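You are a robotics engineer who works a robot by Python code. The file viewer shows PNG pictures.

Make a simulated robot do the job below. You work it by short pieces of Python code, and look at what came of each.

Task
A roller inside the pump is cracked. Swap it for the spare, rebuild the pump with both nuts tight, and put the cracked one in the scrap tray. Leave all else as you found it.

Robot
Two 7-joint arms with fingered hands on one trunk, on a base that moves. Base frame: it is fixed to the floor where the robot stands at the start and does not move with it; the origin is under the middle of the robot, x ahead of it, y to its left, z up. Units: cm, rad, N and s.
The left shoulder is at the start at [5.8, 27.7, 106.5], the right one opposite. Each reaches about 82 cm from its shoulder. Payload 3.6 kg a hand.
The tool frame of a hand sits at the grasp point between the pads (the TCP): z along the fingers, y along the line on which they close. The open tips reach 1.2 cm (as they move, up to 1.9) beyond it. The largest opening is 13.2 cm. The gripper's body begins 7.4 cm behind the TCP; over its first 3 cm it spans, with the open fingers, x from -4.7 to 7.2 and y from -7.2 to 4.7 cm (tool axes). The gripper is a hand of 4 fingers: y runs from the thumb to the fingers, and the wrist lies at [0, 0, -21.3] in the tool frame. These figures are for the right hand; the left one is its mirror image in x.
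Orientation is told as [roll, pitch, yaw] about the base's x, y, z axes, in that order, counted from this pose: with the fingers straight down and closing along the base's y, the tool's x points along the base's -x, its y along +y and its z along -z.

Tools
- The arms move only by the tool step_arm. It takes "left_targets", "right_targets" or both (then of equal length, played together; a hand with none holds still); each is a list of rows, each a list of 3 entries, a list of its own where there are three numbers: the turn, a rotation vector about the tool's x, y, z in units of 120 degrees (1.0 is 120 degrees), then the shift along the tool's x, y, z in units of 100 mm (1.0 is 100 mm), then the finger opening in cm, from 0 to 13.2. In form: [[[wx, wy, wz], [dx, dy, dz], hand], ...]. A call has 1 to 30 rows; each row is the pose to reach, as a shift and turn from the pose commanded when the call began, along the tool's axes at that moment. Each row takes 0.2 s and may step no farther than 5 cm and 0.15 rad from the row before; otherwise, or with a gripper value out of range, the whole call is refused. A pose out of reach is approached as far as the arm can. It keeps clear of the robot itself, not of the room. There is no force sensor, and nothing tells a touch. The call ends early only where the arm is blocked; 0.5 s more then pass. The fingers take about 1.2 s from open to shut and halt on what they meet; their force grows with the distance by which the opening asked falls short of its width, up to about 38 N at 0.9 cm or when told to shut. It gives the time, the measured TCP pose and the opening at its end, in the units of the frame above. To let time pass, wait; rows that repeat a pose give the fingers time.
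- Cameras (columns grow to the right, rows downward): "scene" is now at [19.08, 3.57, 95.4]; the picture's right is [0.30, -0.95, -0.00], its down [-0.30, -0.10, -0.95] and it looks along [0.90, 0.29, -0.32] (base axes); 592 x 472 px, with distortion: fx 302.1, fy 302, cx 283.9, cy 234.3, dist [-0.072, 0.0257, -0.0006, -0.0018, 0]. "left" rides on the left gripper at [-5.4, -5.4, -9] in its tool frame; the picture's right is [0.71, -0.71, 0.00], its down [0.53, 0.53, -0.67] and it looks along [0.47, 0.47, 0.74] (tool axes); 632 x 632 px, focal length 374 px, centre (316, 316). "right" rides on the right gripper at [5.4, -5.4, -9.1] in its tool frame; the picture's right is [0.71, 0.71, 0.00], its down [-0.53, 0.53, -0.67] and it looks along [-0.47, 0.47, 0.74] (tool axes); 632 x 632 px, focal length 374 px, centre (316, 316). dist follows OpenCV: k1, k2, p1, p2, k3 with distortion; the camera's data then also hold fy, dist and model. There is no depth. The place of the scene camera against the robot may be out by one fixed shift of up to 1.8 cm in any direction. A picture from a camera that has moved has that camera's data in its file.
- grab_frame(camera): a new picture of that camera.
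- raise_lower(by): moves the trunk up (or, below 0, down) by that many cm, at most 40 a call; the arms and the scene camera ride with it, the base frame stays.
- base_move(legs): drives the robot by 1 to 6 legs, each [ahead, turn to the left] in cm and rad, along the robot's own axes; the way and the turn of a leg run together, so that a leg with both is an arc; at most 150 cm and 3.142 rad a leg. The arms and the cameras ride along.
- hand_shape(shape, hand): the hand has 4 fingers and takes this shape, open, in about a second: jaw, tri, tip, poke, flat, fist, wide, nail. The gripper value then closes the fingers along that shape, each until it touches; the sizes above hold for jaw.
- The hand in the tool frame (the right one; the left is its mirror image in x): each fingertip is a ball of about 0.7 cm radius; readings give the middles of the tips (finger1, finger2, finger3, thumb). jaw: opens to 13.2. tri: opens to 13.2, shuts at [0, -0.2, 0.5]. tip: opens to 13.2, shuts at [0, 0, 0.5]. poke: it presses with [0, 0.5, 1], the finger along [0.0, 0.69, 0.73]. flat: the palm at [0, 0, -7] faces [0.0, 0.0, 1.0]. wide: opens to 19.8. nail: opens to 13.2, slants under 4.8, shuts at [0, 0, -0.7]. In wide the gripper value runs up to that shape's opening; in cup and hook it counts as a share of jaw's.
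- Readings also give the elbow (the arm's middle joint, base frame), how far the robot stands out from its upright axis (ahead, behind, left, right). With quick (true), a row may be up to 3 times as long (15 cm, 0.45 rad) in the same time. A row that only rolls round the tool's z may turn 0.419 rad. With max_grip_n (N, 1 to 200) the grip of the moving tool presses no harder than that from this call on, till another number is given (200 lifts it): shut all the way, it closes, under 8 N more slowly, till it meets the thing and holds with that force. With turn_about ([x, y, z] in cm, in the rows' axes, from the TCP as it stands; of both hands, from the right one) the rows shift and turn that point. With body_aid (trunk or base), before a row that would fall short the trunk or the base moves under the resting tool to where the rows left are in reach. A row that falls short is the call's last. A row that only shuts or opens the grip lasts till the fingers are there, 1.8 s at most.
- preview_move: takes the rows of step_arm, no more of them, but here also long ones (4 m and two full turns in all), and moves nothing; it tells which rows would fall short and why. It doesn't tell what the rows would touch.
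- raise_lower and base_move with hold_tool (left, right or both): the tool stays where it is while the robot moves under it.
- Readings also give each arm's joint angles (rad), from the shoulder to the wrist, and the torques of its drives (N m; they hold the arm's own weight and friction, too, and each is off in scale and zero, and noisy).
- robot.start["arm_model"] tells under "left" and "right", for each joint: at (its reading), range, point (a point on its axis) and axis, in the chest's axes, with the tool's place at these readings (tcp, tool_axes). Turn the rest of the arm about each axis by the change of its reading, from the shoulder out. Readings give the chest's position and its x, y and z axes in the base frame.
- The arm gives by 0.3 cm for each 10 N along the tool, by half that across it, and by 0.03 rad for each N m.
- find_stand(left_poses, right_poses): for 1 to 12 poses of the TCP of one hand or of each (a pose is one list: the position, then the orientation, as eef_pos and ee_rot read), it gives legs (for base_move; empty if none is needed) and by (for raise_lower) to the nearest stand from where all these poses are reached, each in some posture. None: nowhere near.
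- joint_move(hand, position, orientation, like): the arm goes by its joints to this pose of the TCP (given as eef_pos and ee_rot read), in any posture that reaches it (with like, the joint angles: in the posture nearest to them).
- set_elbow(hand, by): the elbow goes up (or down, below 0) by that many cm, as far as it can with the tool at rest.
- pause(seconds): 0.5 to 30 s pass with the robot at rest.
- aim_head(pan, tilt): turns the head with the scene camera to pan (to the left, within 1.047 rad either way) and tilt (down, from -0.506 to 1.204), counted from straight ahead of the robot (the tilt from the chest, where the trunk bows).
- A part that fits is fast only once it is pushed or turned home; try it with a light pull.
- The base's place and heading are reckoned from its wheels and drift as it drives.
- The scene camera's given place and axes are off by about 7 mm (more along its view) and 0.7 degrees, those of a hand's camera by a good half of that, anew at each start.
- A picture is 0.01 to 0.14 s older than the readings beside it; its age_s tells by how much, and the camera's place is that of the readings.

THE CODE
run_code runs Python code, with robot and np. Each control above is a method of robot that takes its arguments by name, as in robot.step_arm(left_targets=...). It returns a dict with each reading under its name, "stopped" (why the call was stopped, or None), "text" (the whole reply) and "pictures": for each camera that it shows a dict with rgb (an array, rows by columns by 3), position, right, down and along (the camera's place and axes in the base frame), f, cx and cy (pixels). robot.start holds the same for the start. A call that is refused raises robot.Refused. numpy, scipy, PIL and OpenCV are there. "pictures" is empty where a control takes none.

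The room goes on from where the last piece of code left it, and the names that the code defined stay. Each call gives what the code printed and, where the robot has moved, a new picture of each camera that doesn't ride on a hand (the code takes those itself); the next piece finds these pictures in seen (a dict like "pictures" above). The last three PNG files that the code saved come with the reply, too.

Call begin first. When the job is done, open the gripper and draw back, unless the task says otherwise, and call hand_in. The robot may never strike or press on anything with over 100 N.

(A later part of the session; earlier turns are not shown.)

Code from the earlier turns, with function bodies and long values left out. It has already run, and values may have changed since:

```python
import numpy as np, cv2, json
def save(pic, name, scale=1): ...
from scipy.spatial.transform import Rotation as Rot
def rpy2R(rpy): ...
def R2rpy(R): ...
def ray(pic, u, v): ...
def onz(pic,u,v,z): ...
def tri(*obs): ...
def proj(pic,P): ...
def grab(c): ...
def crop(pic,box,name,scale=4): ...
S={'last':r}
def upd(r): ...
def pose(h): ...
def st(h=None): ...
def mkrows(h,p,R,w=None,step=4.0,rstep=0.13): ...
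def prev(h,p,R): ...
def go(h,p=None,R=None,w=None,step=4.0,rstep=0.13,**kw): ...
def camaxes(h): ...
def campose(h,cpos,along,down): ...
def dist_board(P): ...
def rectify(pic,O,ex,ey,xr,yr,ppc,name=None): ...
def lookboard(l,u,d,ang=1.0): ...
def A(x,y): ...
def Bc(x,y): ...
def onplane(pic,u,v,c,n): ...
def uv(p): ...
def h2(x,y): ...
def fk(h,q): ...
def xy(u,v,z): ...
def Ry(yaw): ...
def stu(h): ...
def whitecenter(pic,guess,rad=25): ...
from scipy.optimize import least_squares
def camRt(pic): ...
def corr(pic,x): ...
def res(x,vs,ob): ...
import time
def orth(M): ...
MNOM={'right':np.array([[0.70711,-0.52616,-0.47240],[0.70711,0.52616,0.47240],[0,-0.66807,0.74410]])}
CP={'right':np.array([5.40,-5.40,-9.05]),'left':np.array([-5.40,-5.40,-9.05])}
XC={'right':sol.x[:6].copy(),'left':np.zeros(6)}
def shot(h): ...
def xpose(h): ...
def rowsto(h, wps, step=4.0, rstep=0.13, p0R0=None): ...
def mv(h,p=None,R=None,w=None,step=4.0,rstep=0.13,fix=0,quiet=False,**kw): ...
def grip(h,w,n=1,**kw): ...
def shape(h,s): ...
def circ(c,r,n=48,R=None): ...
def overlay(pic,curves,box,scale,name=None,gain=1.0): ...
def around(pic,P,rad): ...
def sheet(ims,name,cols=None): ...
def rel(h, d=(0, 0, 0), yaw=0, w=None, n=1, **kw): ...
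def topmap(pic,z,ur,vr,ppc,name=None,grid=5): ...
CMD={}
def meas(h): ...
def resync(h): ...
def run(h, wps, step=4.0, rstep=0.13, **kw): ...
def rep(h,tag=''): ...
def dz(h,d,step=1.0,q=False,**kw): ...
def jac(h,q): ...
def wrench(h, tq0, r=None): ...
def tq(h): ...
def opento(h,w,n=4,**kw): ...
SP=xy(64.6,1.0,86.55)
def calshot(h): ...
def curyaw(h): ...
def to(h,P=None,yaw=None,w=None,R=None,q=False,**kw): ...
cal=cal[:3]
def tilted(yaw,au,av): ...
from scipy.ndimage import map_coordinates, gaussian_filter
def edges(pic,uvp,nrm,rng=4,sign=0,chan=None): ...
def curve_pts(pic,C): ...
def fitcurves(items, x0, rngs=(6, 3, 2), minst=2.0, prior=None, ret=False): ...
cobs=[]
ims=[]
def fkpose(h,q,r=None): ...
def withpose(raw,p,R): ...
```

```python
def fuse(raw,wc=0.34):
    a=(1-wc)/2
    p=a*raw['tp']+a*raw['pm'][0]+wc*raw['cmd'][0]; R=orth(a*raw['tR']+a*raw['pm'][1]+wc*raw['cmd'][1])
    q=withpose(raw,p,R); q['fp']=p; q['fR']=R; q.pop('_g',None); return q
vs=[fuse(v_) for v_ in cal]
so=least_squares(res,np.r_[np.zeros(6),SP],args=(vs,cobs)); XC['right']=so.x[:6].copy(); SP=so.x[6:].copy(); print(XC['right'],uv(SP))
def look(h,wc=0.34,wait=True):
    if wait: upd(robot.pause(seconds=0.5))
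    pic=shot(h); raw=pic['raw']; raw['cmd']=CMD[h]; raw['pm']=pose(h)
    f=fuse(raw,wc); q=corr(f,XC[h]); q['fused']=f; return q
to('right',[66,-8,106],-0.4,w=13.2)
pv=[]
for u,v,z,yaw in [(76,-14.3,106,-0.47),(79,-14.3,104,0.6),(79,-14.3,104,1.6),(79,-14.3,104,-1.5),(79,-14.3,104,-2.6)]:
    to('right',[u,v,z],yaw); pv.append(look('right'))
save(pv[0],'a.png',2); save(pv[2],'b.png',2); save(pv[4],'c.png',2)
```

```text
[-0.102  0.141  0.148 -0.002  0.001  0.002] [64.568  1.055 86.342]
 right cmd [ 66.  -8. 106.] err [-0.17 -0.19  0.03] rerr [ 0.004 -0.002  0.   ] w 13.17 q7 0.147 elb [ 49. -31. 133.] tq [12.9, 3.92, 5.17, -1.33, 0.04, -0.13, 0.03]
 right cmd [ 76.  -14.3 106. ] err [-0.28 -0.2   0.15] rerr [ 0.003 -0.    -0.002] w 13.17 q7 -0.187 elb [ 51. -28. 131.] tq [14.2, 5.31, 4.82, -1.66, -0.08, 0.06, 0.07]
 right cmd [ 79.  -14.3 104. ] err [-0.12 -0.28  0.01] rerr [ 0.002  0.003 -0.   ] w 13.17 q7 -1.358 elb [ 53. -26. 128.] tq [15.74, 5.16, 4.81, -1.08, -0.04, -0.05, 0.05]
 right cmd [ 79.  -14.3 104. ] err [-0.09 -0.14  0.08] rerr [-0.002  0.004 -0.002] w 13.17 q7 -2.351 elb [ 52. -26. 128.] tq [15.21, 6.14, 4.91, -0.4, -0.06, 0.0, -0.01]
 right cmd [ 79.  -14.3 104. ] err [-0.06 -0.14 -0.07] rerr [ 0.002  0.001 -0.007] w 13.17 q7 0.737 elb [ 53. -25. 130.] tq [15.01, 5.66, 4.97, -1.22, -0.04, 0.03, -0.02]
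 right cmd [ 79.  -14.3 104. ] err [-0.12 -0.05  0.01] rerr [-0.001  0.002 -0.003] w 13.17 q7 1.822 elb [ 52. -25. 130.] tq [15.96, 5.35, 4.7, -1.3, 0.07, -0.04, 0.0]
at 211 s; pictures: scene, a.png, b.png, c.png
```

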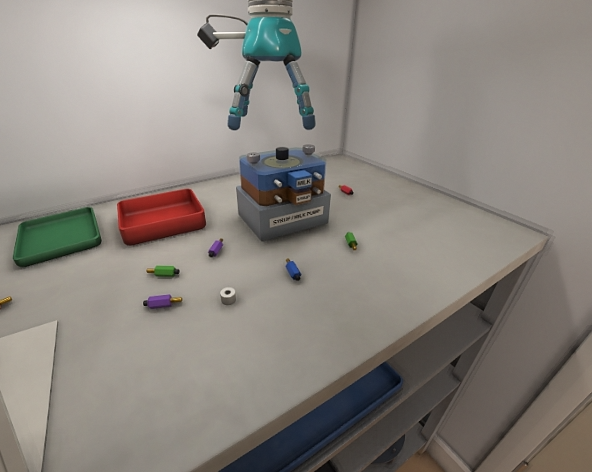

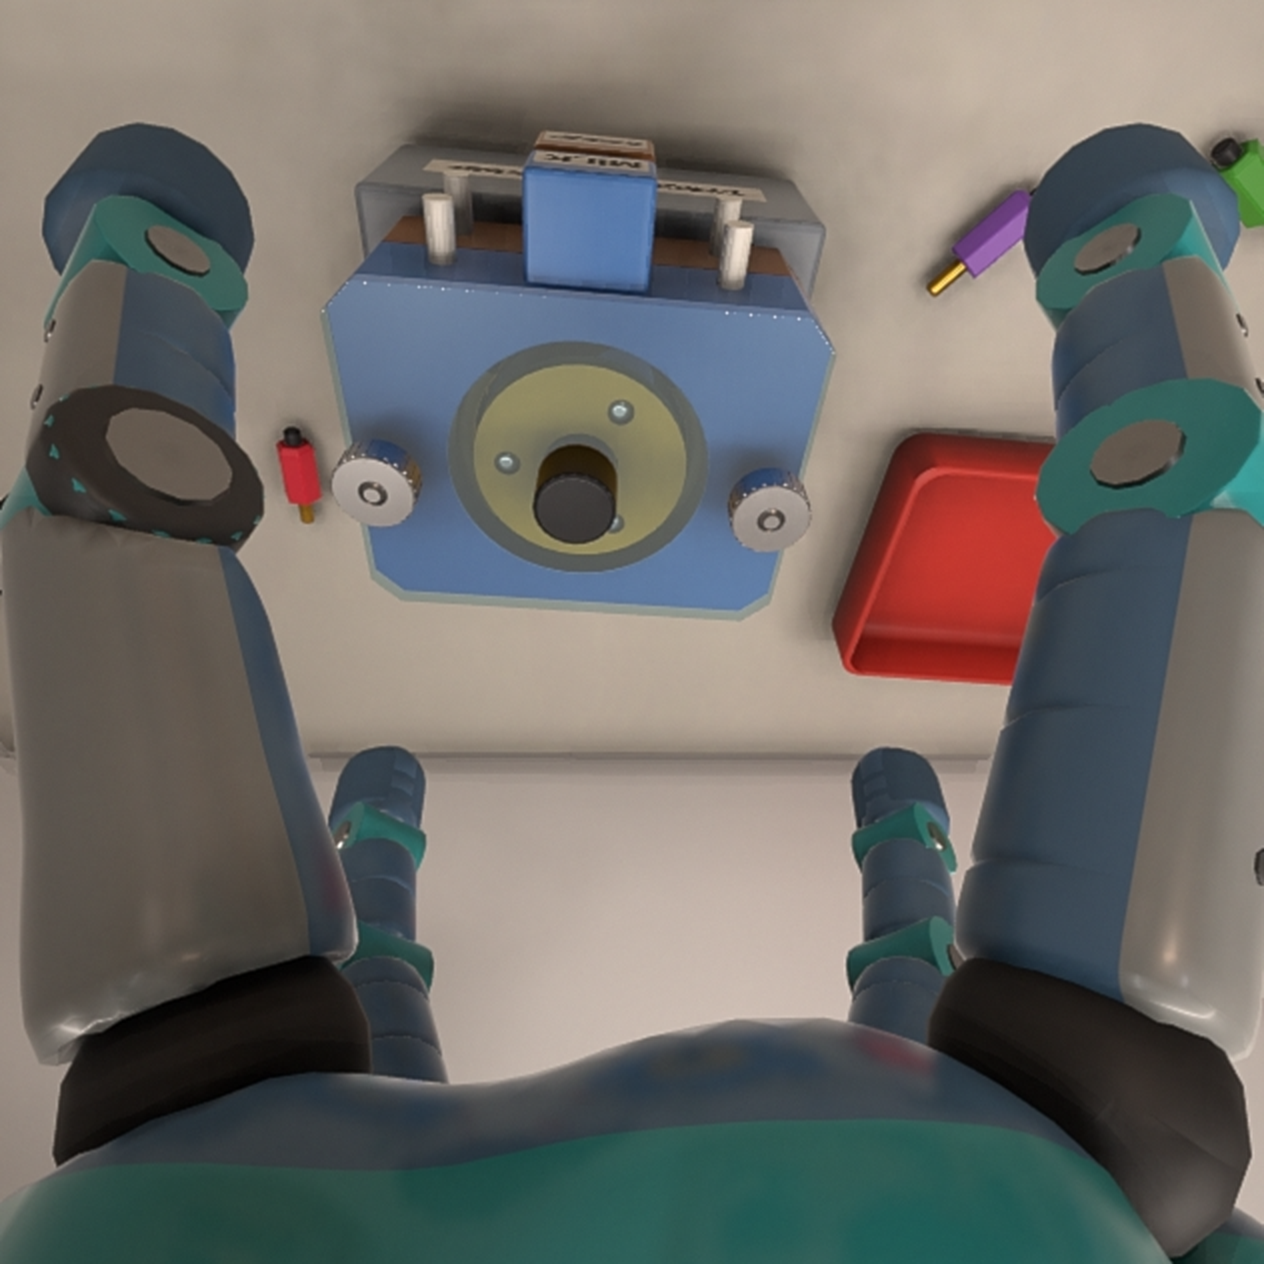

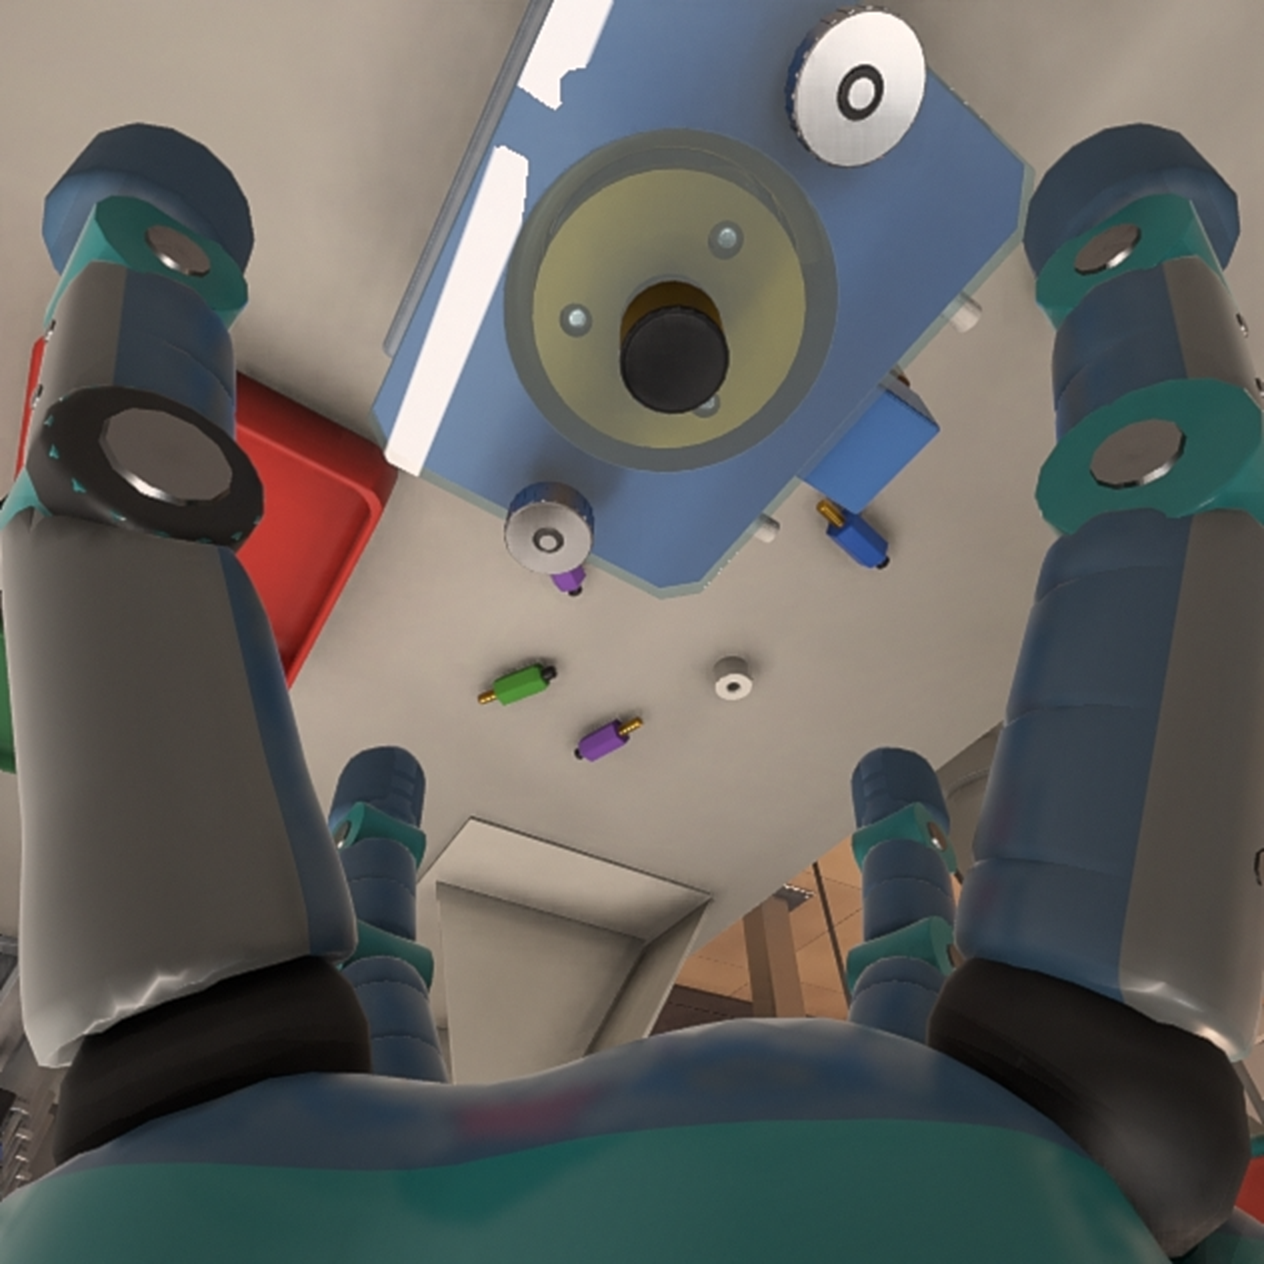

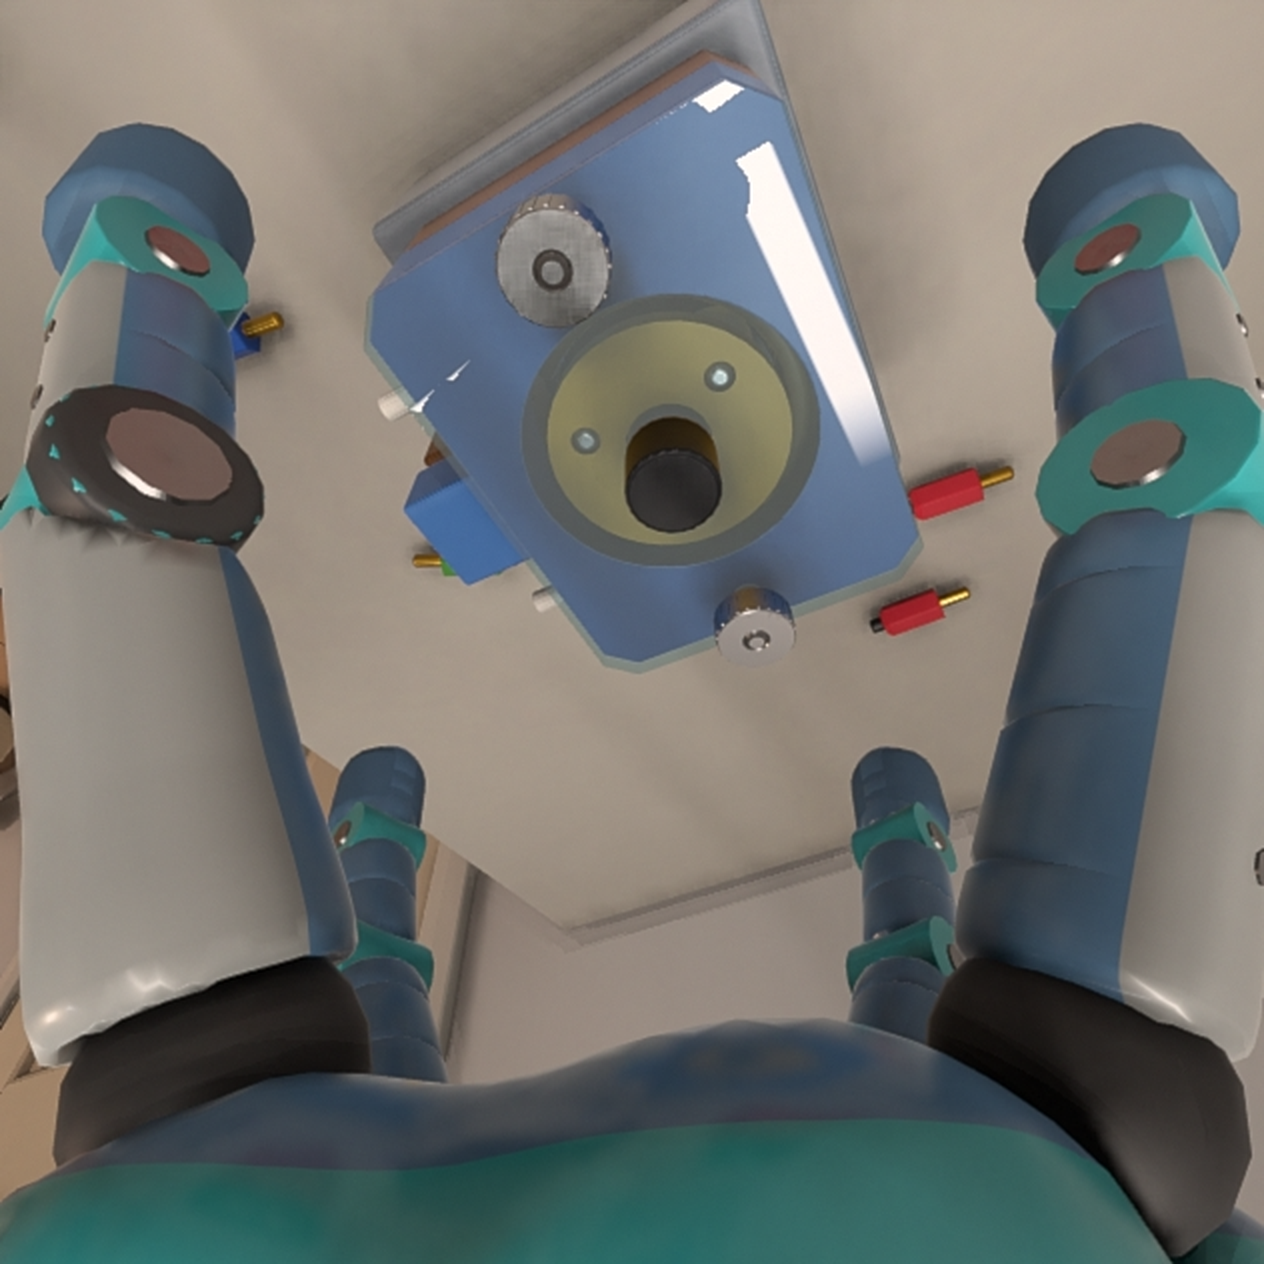

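```python
BIAS={'right':xy(-0.12,-0.15,0.03),'left':np.zeros(3)}
def fuse(raw,wc=0.34):
    a=(1-wc)/2
    p=a*raw['tp']+a*raw['pm'][0]+wc*(raw['cmd'][0]+raw.get('bias',BIAS[raw['h']])); R=orth(a*raw['tR']+a*raw['pm'][1]+wc*raw['cmd'][1])
    q=withpose(raw,p,R); q['fp']=p; q['fR']=R; q.pop('_g',None); q.pop('raw',None); return q
def refuse(pic):
    f=fuse(pic['fused']); q=corr(f,XC[f['h']]); q['fused']=f; return q
pv=[refuse(p_) for p_ in pv]
init={}
for n,o in dict(nutR=[(372,493),(860,92),(756,641)],nutL=[(771,520),(547,541),(552,271)],knob=[(574,506),(675,359),(673,490)],pinA=[(507,463),(727,238),None],pinB=[(620,411),(707,404),(585,441)],pinC=[(615,523),(576,319),(720,377)]).items():
    p,e=tri(*[(pv[k],*h2(*a)) for k,a in zip((0,2,4),o) if a]); init[n]=p; print(n,uv(p),e)
fit={}
for n,r_ in dict(nutR=1.0,nutL=1.0,knob=1.0).items():
    x,e,k=fitcurves([(v_,lambda x:circ(x[:3],x[3]),0,None) for v_ in pv],np.r_[init[n],r_],rngs=(4,3,2)); fit[n]=x; print(n,uv(x[:3]),x[3],e,k)
c0=(init['pinA']+init['pinB']+init['pinC'])/3
for n,r_,dz_ in (('plate',2.8,0),('bore',3.4,0.3)):
    x,e,k=fitcurves([(v_,lambda x:circ(x[:3],x[3],96),0,None) for v_ in pv],np.r_[c0+[0,0,dz_],r_],rngs=(6,3,2)); fit[n]=x; print(n,uv(x[:3]),x[3],e,k)
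sheet([overlay(v_,[circ(x[:3],x[3]) for x in fit.values()],around(v_,c0,160),2) for v_ in pv[:4]],'a.png',2)
```

```text
nutR [ 78.543 -21.284  98.395] [0.02, 0.03, 0.04]
nutL [ 79.354 -10.922  98.392] [0.01, 0.03, 0.03]
knob [ 78.935 -16.125  98.367] [0.02, 0.02, 0.03]
pinA [ 78.816 -18.126  96.368] [0.02, 0.02]
pinB [ 77.247 -14.917  96.365] [0.03, 0.02, 0.03]
pinC [ 80.795 -15.169  96.373] [0.06, 0.05, 0.03]
nutR [ 78.55  -21.278  98.344] 1.0148538205282647 0.37317031864337535 186
nutL [ 79.363 -10.919  98.252] 1.0262481805881067 0.7276003959046995 217
knob [ 78.963 -16.118  98.551] 1.0658538946976814 0.5917060438518136 210
plate [ 78.945 -16.06   96.358] 2.9741834913948177 0.34590095285945655 428
bore [ 78.949 -16.098  96.447] 3.6069266183112396 0.41099027271567146 429
at 211 s; pictures: a.png
```

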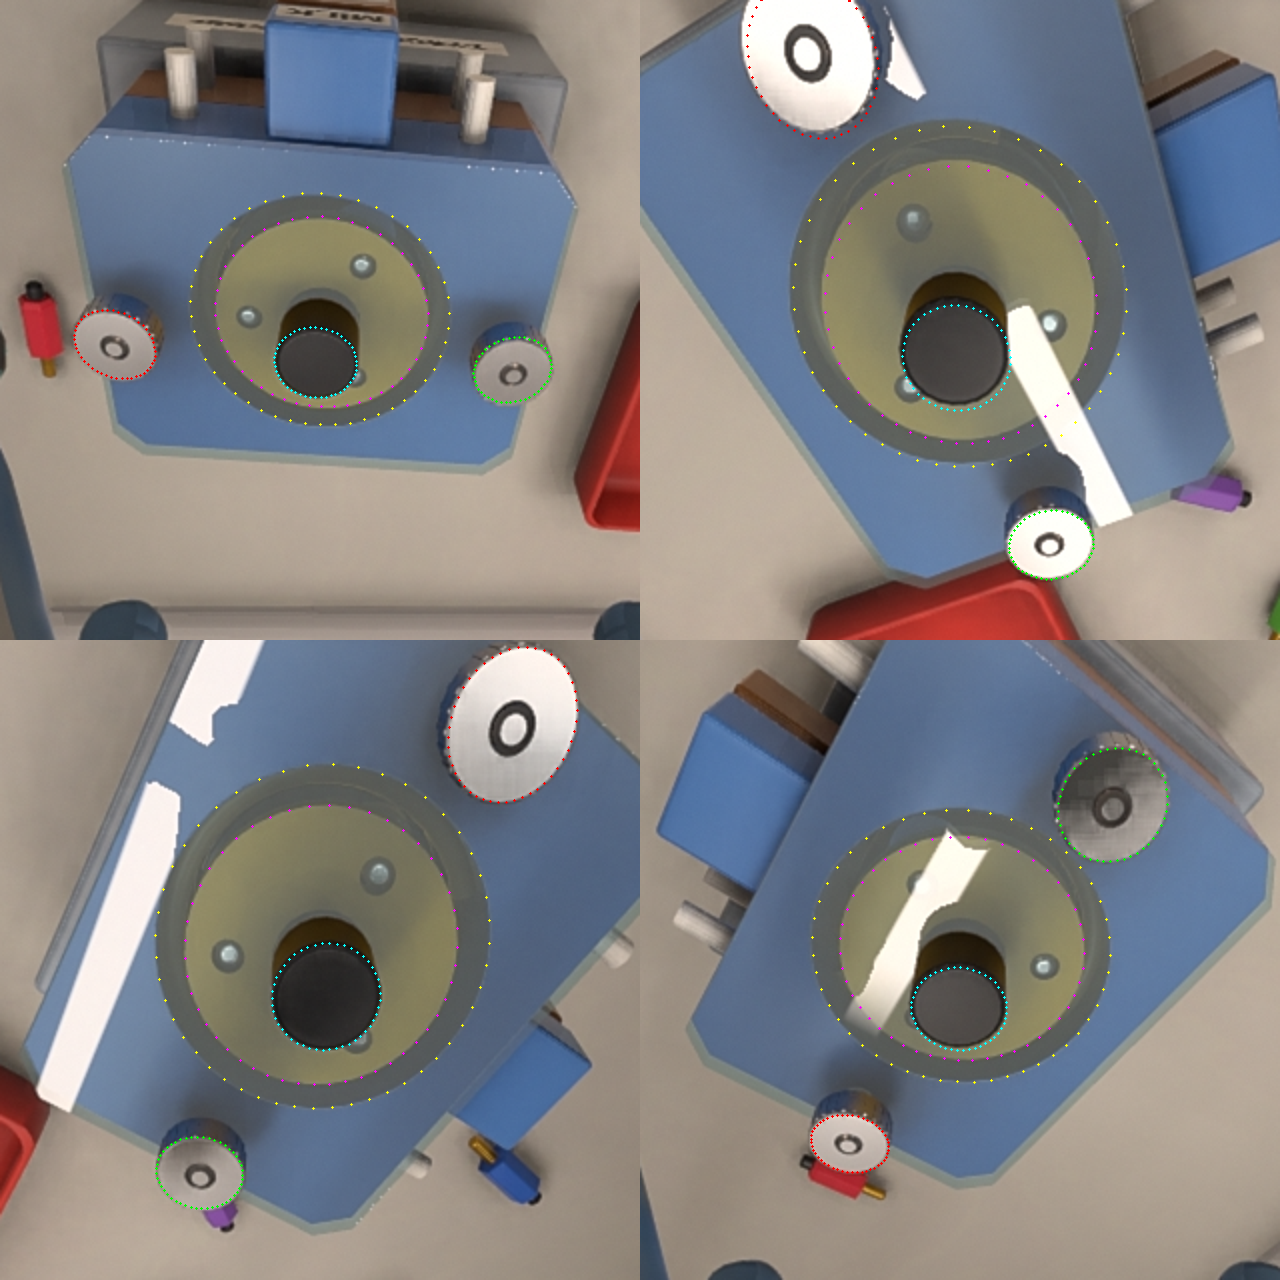

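```python
NR=np.array([78.545,-21.28]); NL=np.array([79.355,-10.92]); PC=(NR+NL)/2; PA=-np.arctan2(*(NL-NR)); print(PC,PA)
def at(h,P,yaw=None,w=None,**kw):
    return to(h,uv(xy(*P)-BIAS[h]),yaw,w,**kw)
at('right',[*NL,103],-2.6,w=3.6); opento('right',3.6)
at('right',[*NL,100.5],-3.3)
a=look('right')
at('right',[*NL,98.4],-3.3,step=0.7)
b=look('right')
sheet([overlay(v_,[circ(xy(*NL,98.35),1.02),circ(xy(*NL,97.3),1.02)],(206,170,426,390),3) for v_ in (a,b)],'a.png')
s=grab('scene'); crop(s,(210,110,350,240),'b.png',7)
```

```text
[ 78.95 -16.1 ] -0.0780265957556488
 right cmd [ 79.47 -10.77 102.97] err [ 0.13 -0.05  0.16] rerr [-0.001  0.003 -0.001] w 11.05 q7 1.864 elb [ 54. -22. 130.] tq [15.74, 5.8, 4.79, -1.44, -0.01, 0.1, 0.03]
width 4.04 tips [[2.05, 0.05, 0.42], [-0.03, 2.13, 0.39], [-2.09, 0.0, 0.42], [-0.02, -2.9, 0.52]]
 right cmd [ 79.47 -10.77 100.47] err [-0.1  -0.09  0.14] rerr [-0.     0.003 -0.005] w 3.65 q7 2.56 elb [ 54. -22. 130.] tq [15.44, 4.69, 4.51, -2.18, 0.12, -0.08, 0.01]
 right cmd [ 79.47 -10.77  98.37] err [-0.04 -0.02  0.06] rerr [-0.     0.003 -0.001] w 3.65 q7 2.553 elb [ 54. -22. 129.] tq [16.13, 5.46, 4.45, -1.97, -0.05, 0.12, -0.01]
at 217 s; pictures: scene, a.png, b.png
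```

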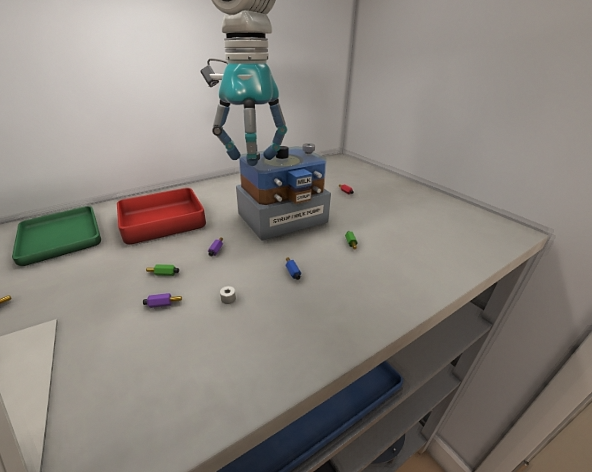

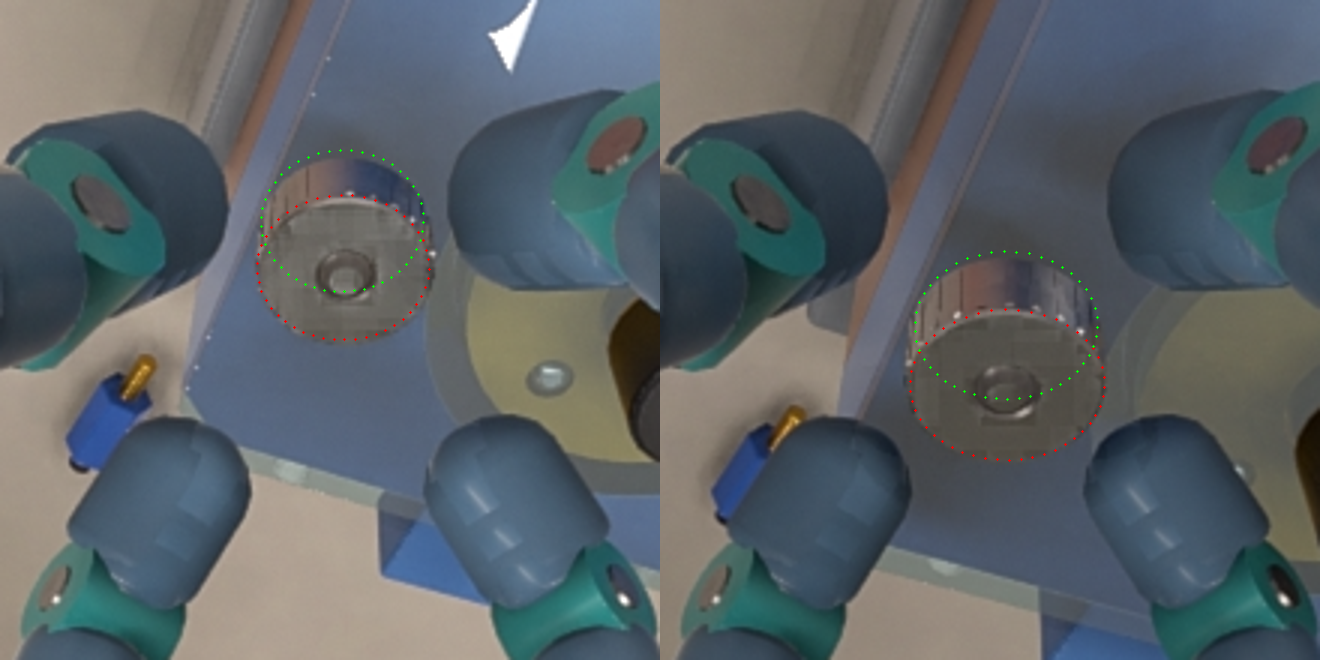

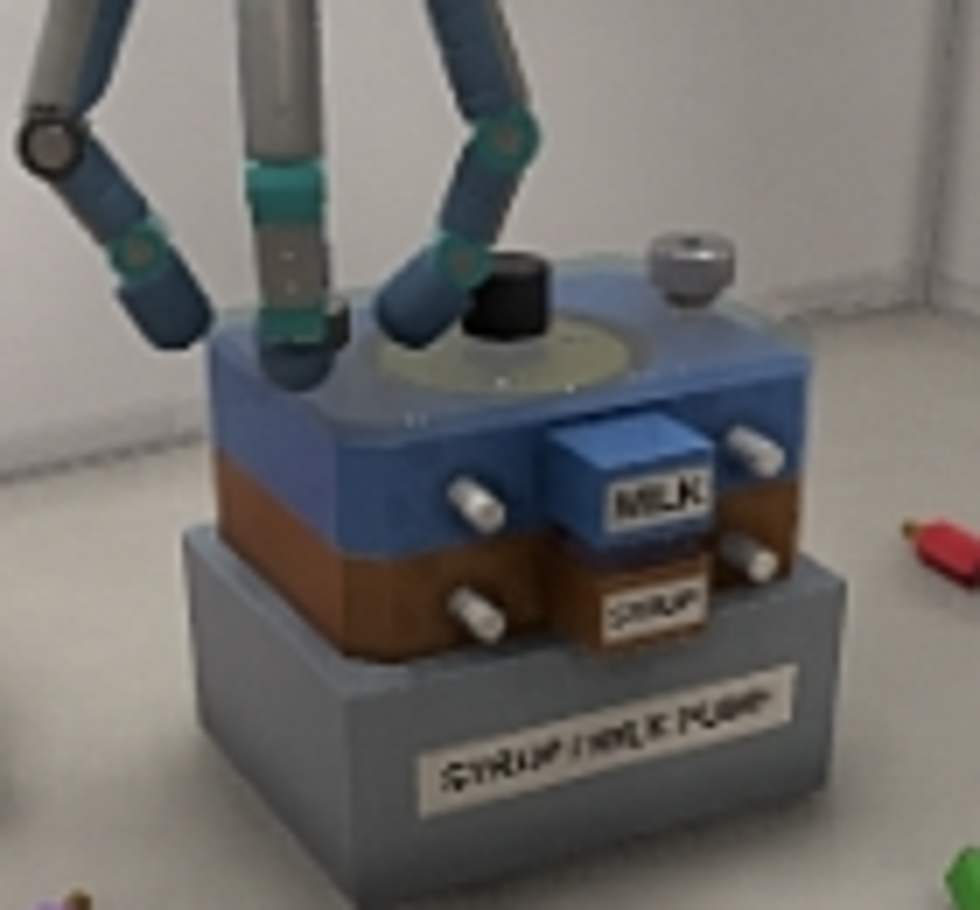

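```python
BIAS['right']=xy(-0.08,-0.12,0.07)
t0=tq('right')
r=run('right',[(None,None,0)],max_grip_n=25); opento('right',0,2); print(wrench('right',t0))
a=look('right'); ims=[overlay(a,[],(206,170,426,390),2)]
y=curyaw('right')
for d in (0.1,0.1,0.2,0.3,0.5):
    y+=d; a=to('right',None,y); ims.append(overlay(a,[circ(xy(*PC,96.5),3.6,96)],(206,170,426,390),2))
sheet(ims,'a.png',3)
```

```text
width 1.39 tips [[1.24, 0.01, 0.56], [0.07, 1.53, 0.45], [-1.46, -0.01, 0.5], [-0.06, -1.19, 0.42]]
[ 1.139 -0.839  0.176]
 right cmd [ 79.47 -10.77  98.37] err [-0.06  0.01  0.05] rerr [-0.003  0.003 -0.002] w 1.39 q7 2.459 elb [ 54. -22. 128.] tq [15.09, 5.74, 3.95, -1.84, 0.0, -0.42, -0.03]
 right cmd [ 79.47 -10.77  98.37] err [-0.03 -0.01  0.04] rerr [ 0.006  0.    -0.002] w 1.44 q7 2.363 elb [ 54. -22. 128.] tq [15.36, 5.61, 4.24, -1.31, 0.05, -0.35, -0.05]
 right cmd [ 79.47 -10.77  98.37] err [-0.07 -0.    0.17] rerr [ 0.005  0.    -0.006] w 1.44 q7 2.159 elb [ 54. -22. 128.] tq [15.15, 6.35, 3.91, -2.99, -0.45, -0.33, 0.01]
 right cmd [ 79.47 -10.77  98.37] err [-0.11 -0.03  0.11] rerr [ 0.003  0.004 -0.005] w 1.45 q7 1.866 elb [ 54. -22. 128.] tq [15.28, 6.83, 3.72, -1.85, -0.49, -0.26, 0.0]
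 right cmd [ 79.47 -10.77  98.37] err [-0.2  -0.08  0.1 ] rerr [-0.001  0.003  0.002] w 1.44 q7 1.372 elb [ 54. -23. 127.] tq [15.33, 7.1, 3.92, -3.26, -0.84, -0.07, -0.07]
at 225 s; pictures: scene, a.png
```

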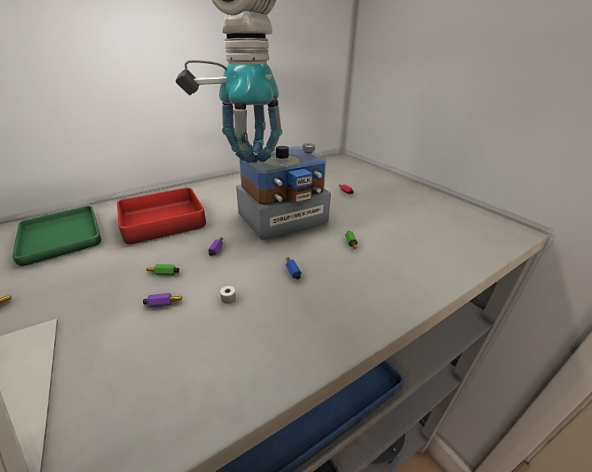

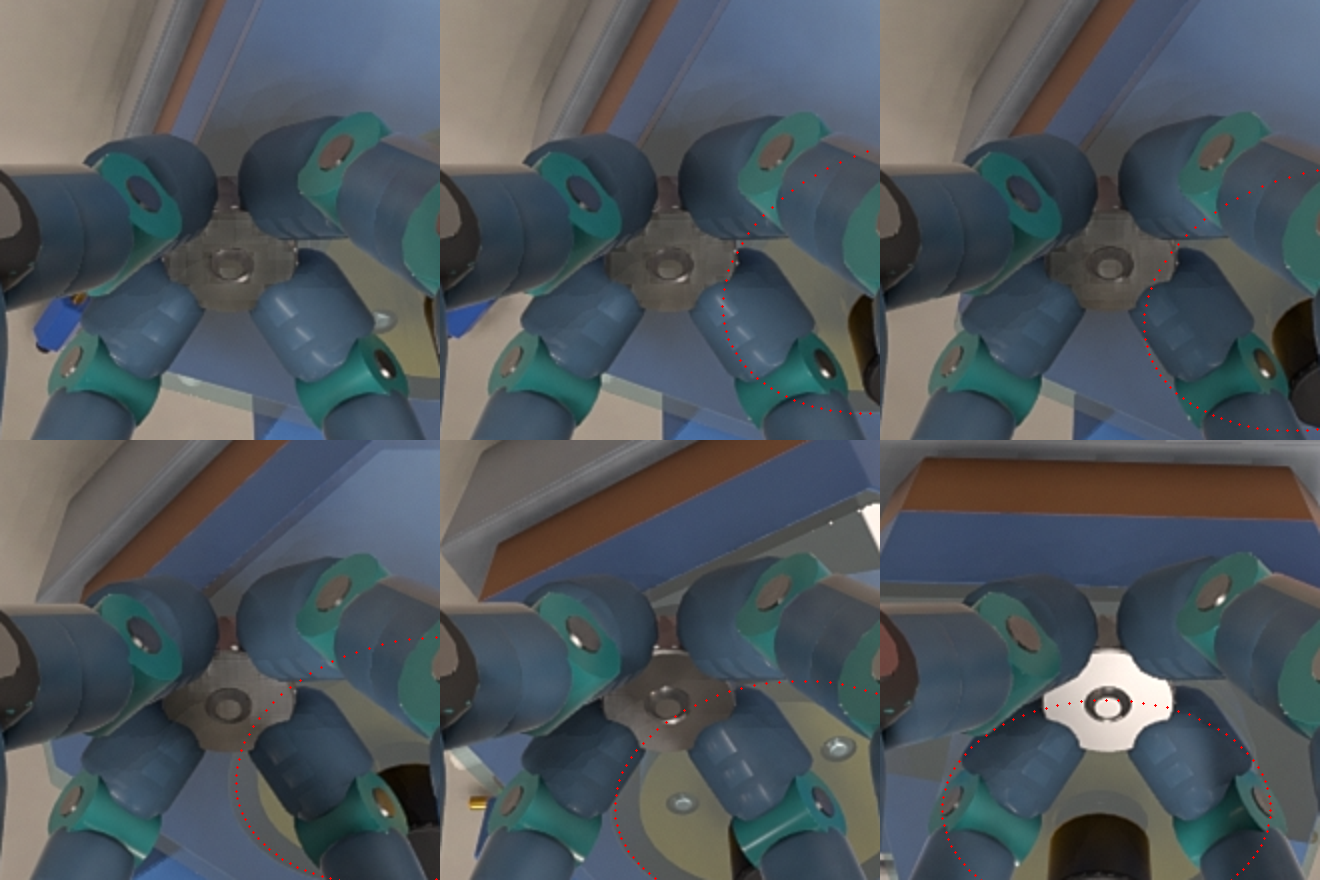

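```python
def tipoff(h):
    t=np.array(S['last'][h+'_fingertips']); return np.array([(t[0,0]+t[2,0])/2,(t[1,1]+t[3,1])/2,0])
def spin(h,axis_xy,off,y1,rise=0,rstep=0.14,**kw):
    y0=curyaw(h); z0=CMD[h][0][2]; n=int(np.ceil(abs(y1-y0)/rstep)); wps=[]
    for i in range(1,n+1):
        R=Ry(y0+(y1-y0)*i/n); p=np.array([axis_xy[0],axis_xy[1],z0+rise*i/n])-R@off; wps.append((p,R,None))
    return run(h,wps,rstep=0.149,**kw)
print(tipoff('right'))
AX=xy(79.30,-10.87,0); off=np.array([-0.11,0.16,0])
ims=[]
for y1 in (-1.1,-0.1,0.9,1.9):
    spin('right',AX,off,y1,rise=0.02); a=rep('right'); print(tipoff('right'),wrench('right',t0),np.array(S['last']['right_fingertips'])[:,2]); ims.append(overlay(a,[circ(xy(*PC,96.5),3.6,96)],(256,230,386,360),3))
run('right',[(None,None,2.4),(None,None,3.0),(None,None,3.2),(None,None,3.2)]); a=look('right')
ims.append(overlay(a,[circ(xy(*NL,98.35),1.02),circ(xy(*NL,97.3),1.02)],(256,230,386,360),3))
dz('right',1.8); a=look('right'); ims.append(overlay(a,[circ(xy(*NL,98.35),1.02),circ(xy(*NL,97.3),1.02)],(256,200,386,330),3))
sheet(ims,'a.png',3)
```

```text
[-0.135  0.125  0.   ]
 right cmd [ 79.12 -10.79  98.39] err [ 0.03 -0.11  0.06] rerr [ 0.004 -0.002 -0.003] w 1.44 q7 0.398 elb [ 54. -23. 127.] tq [14.43, 6.44, 4.3, -0.75, -0.04, -0.44, -0.03]
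[-0.135  0.125  0.   ] [2.116 0.912 1.324] [0.63 0.54 0.5  0.42]
 right cmd [ 79.14 -10.97  98.41] err [ 0.11 -0.02  0.05] rerr [ 0.002 -0.005  0.002] w 1.37 q7 -0.604 elb [ 54. -24. 126.] tq [14.42, 5.61, 4.26, -1.17, 0.04, -0.58, -0.04]
[-0.135  0.105  0.   ] [2.586 0.835 1.191] [0.63 0.45 0.5  0.42]
 right cmd [ 79.3  -11.06  98.43] err [ 0.02 -0.09  0.02] rerr [ 0.003  0.002 -0.003] w 1.37 q7 -1.606 elb [ 54. -24. 125.] tq [14.28, 6.77, 4.24, -0.89, 0.0, -0.88, -0.09]
[-0.135  0.105  0.   ] [3.914 1.838 0.228] [0.63 0.45 0.5  0.42]
 right cmd [ 79.46 -10.98  98.45] err [-0.05 -0.09  0.01] rerr [0.    0.001 0.001] w 1.37 q7 -2.613 elb [ 54. -23. 125.] tq [14.14, 5.27, 4.23, -0.69, 0.08, -0.58, -0.03]
[-0.135  0.105  0.   ] [2.884 0.341 1.785] [0.63 0.45 0.5  0.42]
 right cmd [ 79.46 -10.98 100.25] err [-0.07 -0.1  -0.01] rerr [ 0.001  0.001 -0.004] w 3.11 q7 -2.606 elb [ 54. -23. 126.] tq [16.39, 5.71, 5.3, -0.46, 0.0, -0.07, 0.08]
at 237 s; pictures: scene, a.png
```

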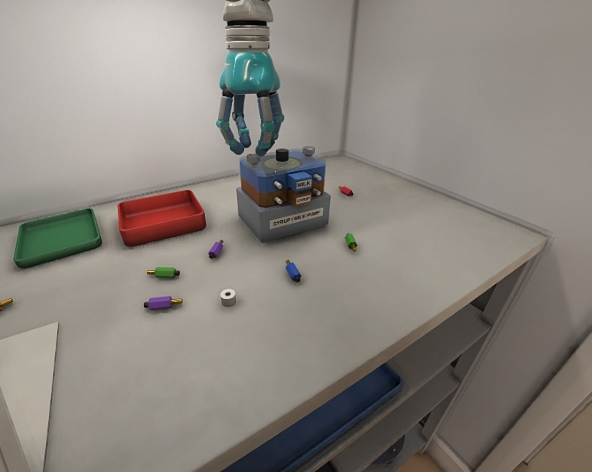

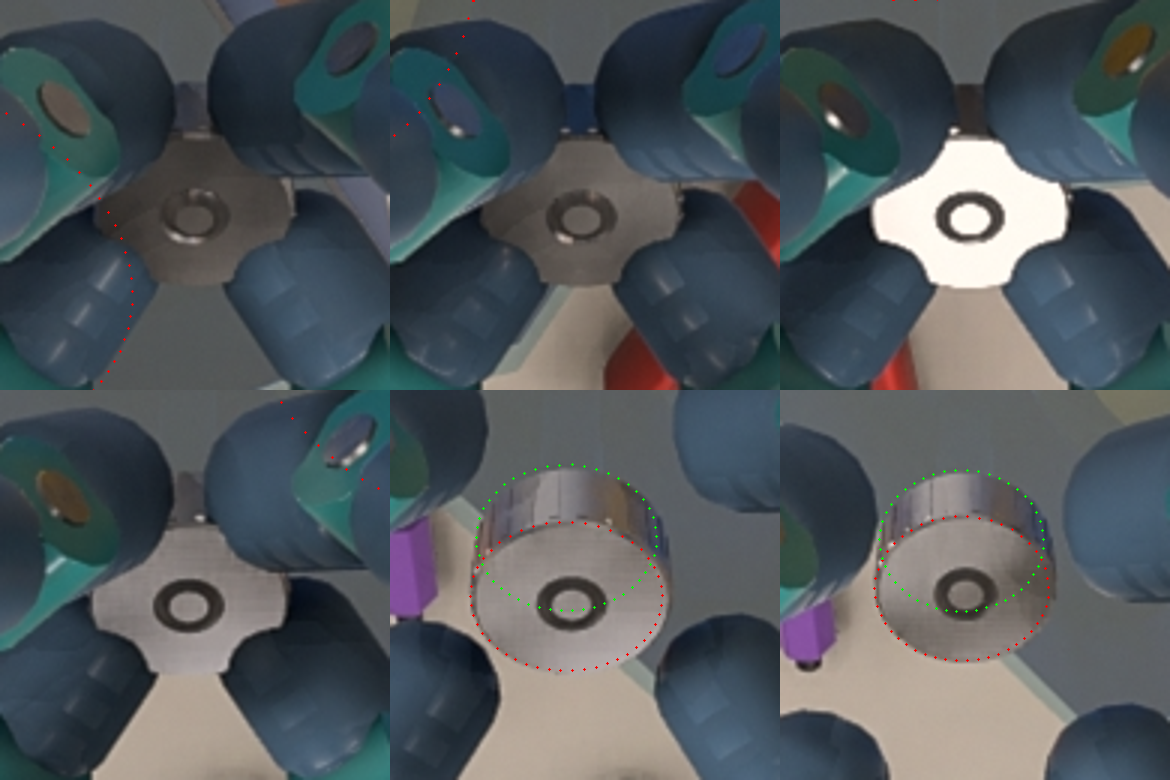

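```python
def measnut(vs,C,z):
    x,e,k=fitcurves([(v_,lambda x:circ(x[:3],0.36),0,None) for v_ in vs]+[(v_,lambda x:circ(x[:3],1.0),0,None) for v_ in vs],xy(*C,z),rngs=(4,2,1.5)); return uv(x),round(e,2)
def stroke(AXc,z,y0,y1,rise,lift=1.8,force=15):
    # from above the nut, open: turn back, come down, close, turn, open, go up
    to('right',[*uv(AXc)[:2],z+lift],y0,q=True); a=look('right')
    to('right',[*uv(AXc)[:2],z],y0,q=True,step=0.9); t0=tq('right')
    run('right',[(None,None,0)],max_grip_n=force); run('right',[(None,None,0)]*2)
    off=tipoff('right'); ax=CMD['right'][0]+CMD['right'][1]@off
    print('off',off,'axis',uv(ax),'w',S['last']['right_width'],'F',wrench('right',t0))
    spin('right',ax,off,y1,rise=rise); print('  end F',wrench('right',t0),'tq7',tq('right')[6],'w',S['last']['right_width'])
    run('right',[(None,None,2.4),(None,None,3.0),(None,None,3.2),(None,None,3.2)])
    to('right',[*uv(AXc)[:2],z+rise+lift],y1,q=True); b=look('right')
    return a,b
AXL=xy(79.34,-10.86,0)
b0=a
a,b=stroke(AXL,98.45,-3.5,2.0,0.09)
print(measnut([b0,a],NL,98.4))
to('right',None,-1.1,q=True); c=look('right')
print(measnut([b,c],NL,98.5))
sheet([overlay(v_,[],around(v_,xy(*NL,98.3),45),6) for v_ in (b0,a,b,c)],'a.png',2)
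```

```text
off [ 0.06  -0.095  0.   ] axis [ 79.446 -10.823  98.45 ] w 1.49 F [ 0.95   0.192 -1.206]
  end F [ 0.132 -2.976 -0.235] tq7 0.02 w 1.37
(array([ 79.277, -10.905,  98.322]), 0.31)
(array([ 79.344, -10.949,  98.539]), 0.46)
at 267 s; pictures: scene, a.png
```

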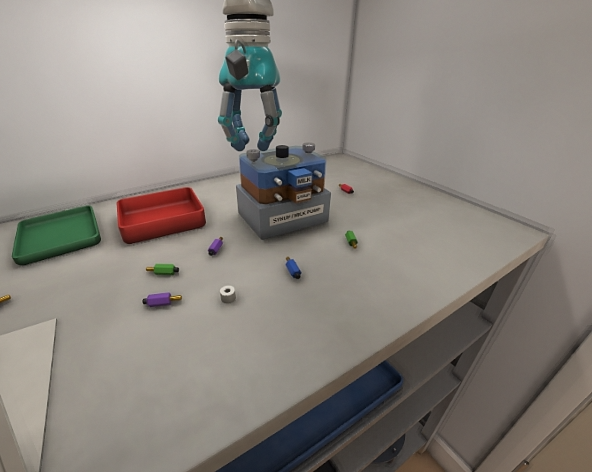

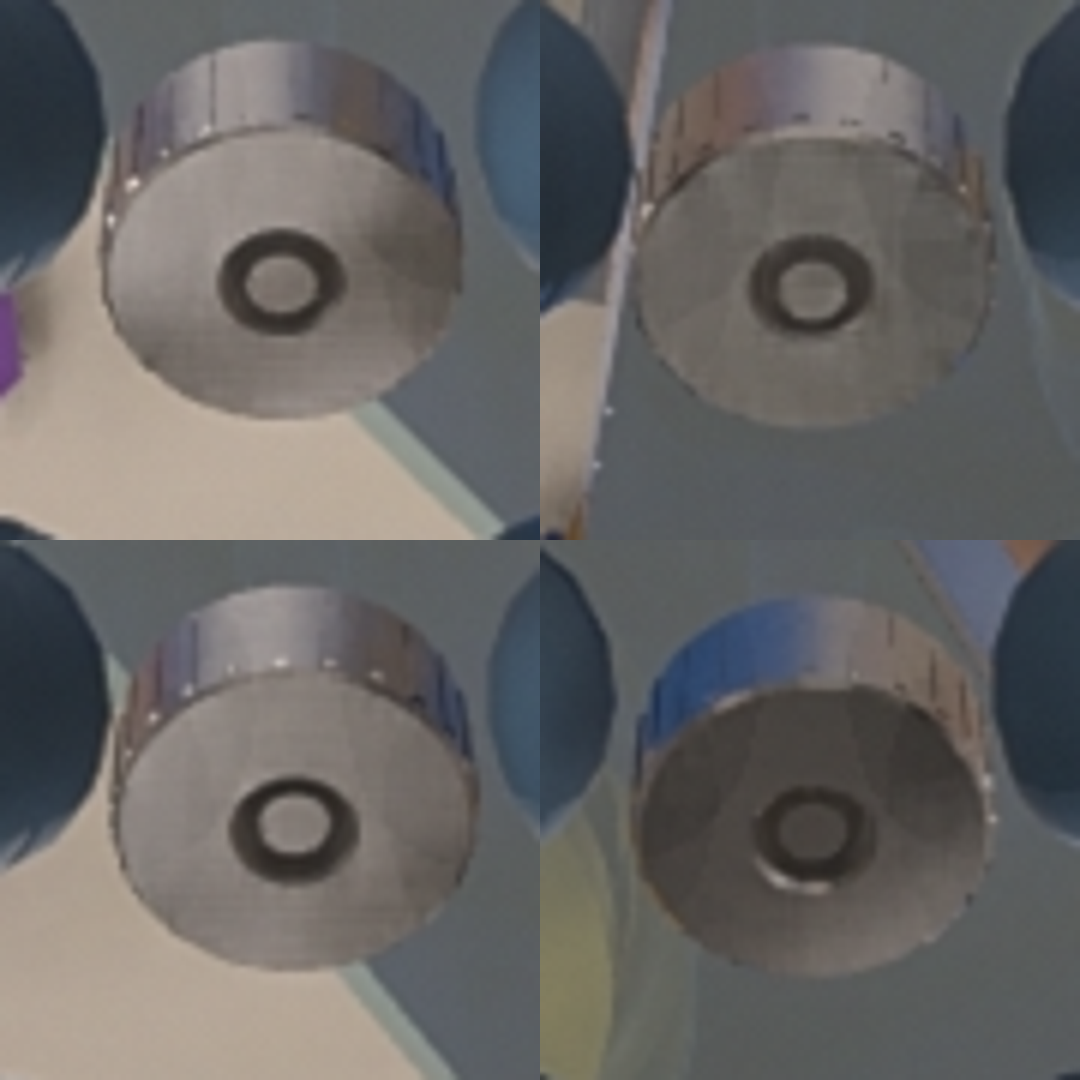

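```python
def roll(h,y1):
    y0=curyaw(h); n=int(np.ceil(abs(y1-y0)/0.4)); R=CMD[h][1]
    if n==0: return
    return run(h,[(None,Rot.from_rotvec([0,0,(y1-y0)*i/n]).as_matrix()@R,None) for i in range(1,n+1)],rstep=0.41)
def unscrew(AXc,z,y0=-3.5,y1=2.0,rise=0.0875,lift=1.8,force=15,pull=0.2):
    h='right'; C=uv(AXc)[:2]
    to(h,[*C,z+lift],curyaw(h),q=True); roll(h,y0)
    to(h,[*C,z],y0,q=True,step=0.9); t0=tq(h)
    run(h,[(None,None,0)],max_grip_n=force); run(h,[(None,None,0)]*2)
    off=tipoff(h); ax=CMD[h][0]+CMD[h][1]@off; w0=S['last']['right_width']
    spin(h,ax,off,y1,rise=rise); F1=wrench(h,t0); t1=tq(h); a=look(h,wc=0)
    dz(h,pull,q=True); F2=wrench(h,t1); b=look(h,wc=0); rose=b['fp'][2]-a['fp'][2]
    print('z',round(z,2),'axis',np.round(uv(ax)[:2],2),'w',w0,S['last']['right_width'],'F',np.round(F1,1),'tq7',t1[6],'| pull F',np.round(F2,1),'rose',round(rose,2))
    return a,b,F2,rose
def release(h='right',lift=1.8,w=3.2):
    run(h,[(None,None,2.4),(None,None,w-0.2),(None,None,w),(None,None,w)]); dz(h,lift,q=True)
t_=time.time(); zL=98.54; ims=[]; turnsL=(5.2+5.5)/(2*np.pi)
AXL=xy(79.37,-10.85,0)
for i in range(3):
    a,b,F2,rose=unscrew(AXL,zL); turnsL+=5.5/(2*np.pi); zL+=0.0875
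    ims+=[overlay(v_,[],(266,240,376,350),3.5) for v_ in (a,b)]
    dz('right',-0.2,q=True); release()
print(time.time()-t_,turnsL)
sheet(ims[0::2]+ims[1::2],'a.png',3)
```

```text
z 98.54 axis [ 79.45 -10.82] w 1.51 1.54 F [-0.3 -2.3 -3.3] tq7 -0.06 | pull F [ 0.3  0.1 -3.6] rose 0.05
z 98.63 axis [ 79.38 -10.93] w 1.58 1.51 F [-2.   1.  -0.8] tq7 0.05 | pull F [ 2.4 -1.4 -0.2] rose 0.12
z 98.72 axis [ 79.46 -10.94] w 1.46 1.37 F [ 0.8  0.2 -1.9] tq7 0.0 | pull F [ 0.5 -0.   0. ] rose 0.13
179.48608136177063 4.329014452099553
at 329 s; pictures: scene, a.png
```

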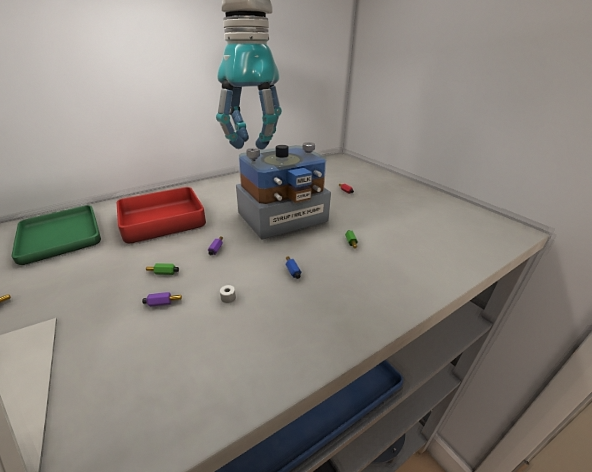

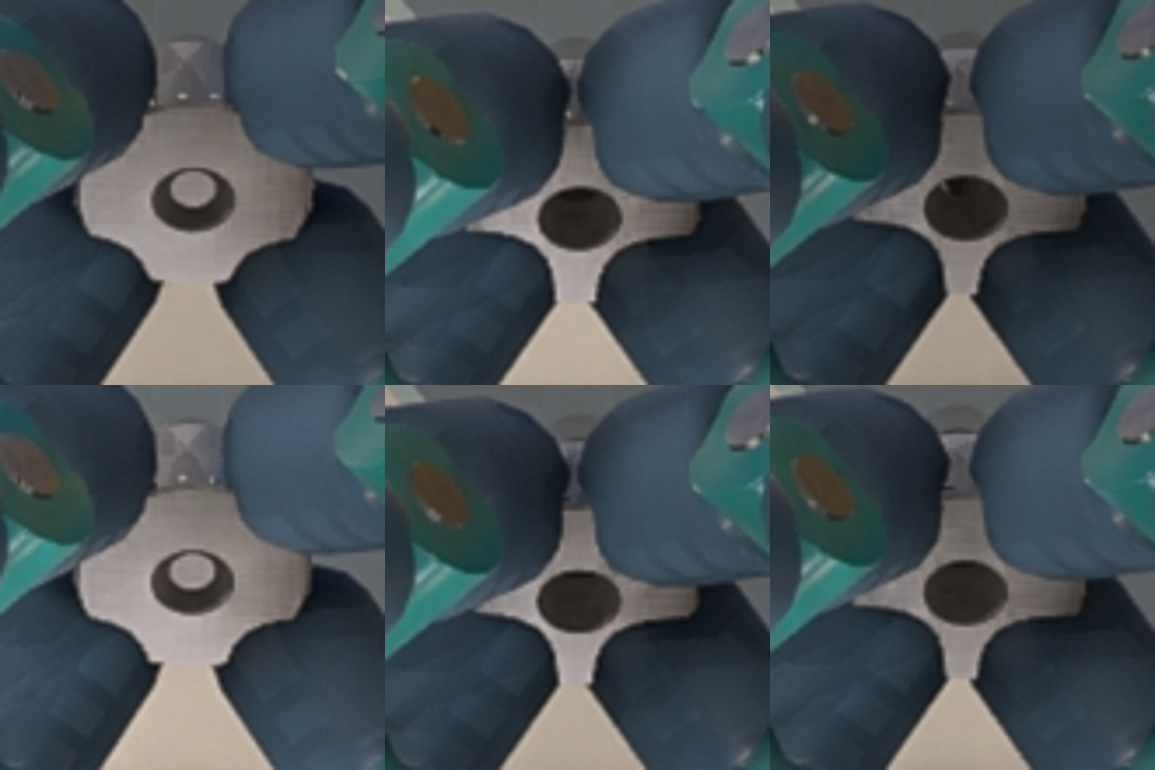

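```python
a=look('right'); roll('right',-1.1); c=look('right')
print(measnut([a,c],NL,98.6))
sheet([overlay(v_,[circ(xy(*NL,98.6),1.02)],around(v_,xy(*NL,98.3),45),6) for v_ in (a,c)],'a.png',2)
s=grab('scene'); crop(s,(230,125,330,185),'b.png',10)
```

```text
(array([ 79.366, -10.953,  98.594]), 0.38)
at 332 s; pictures: scene, a.png, b.png
```

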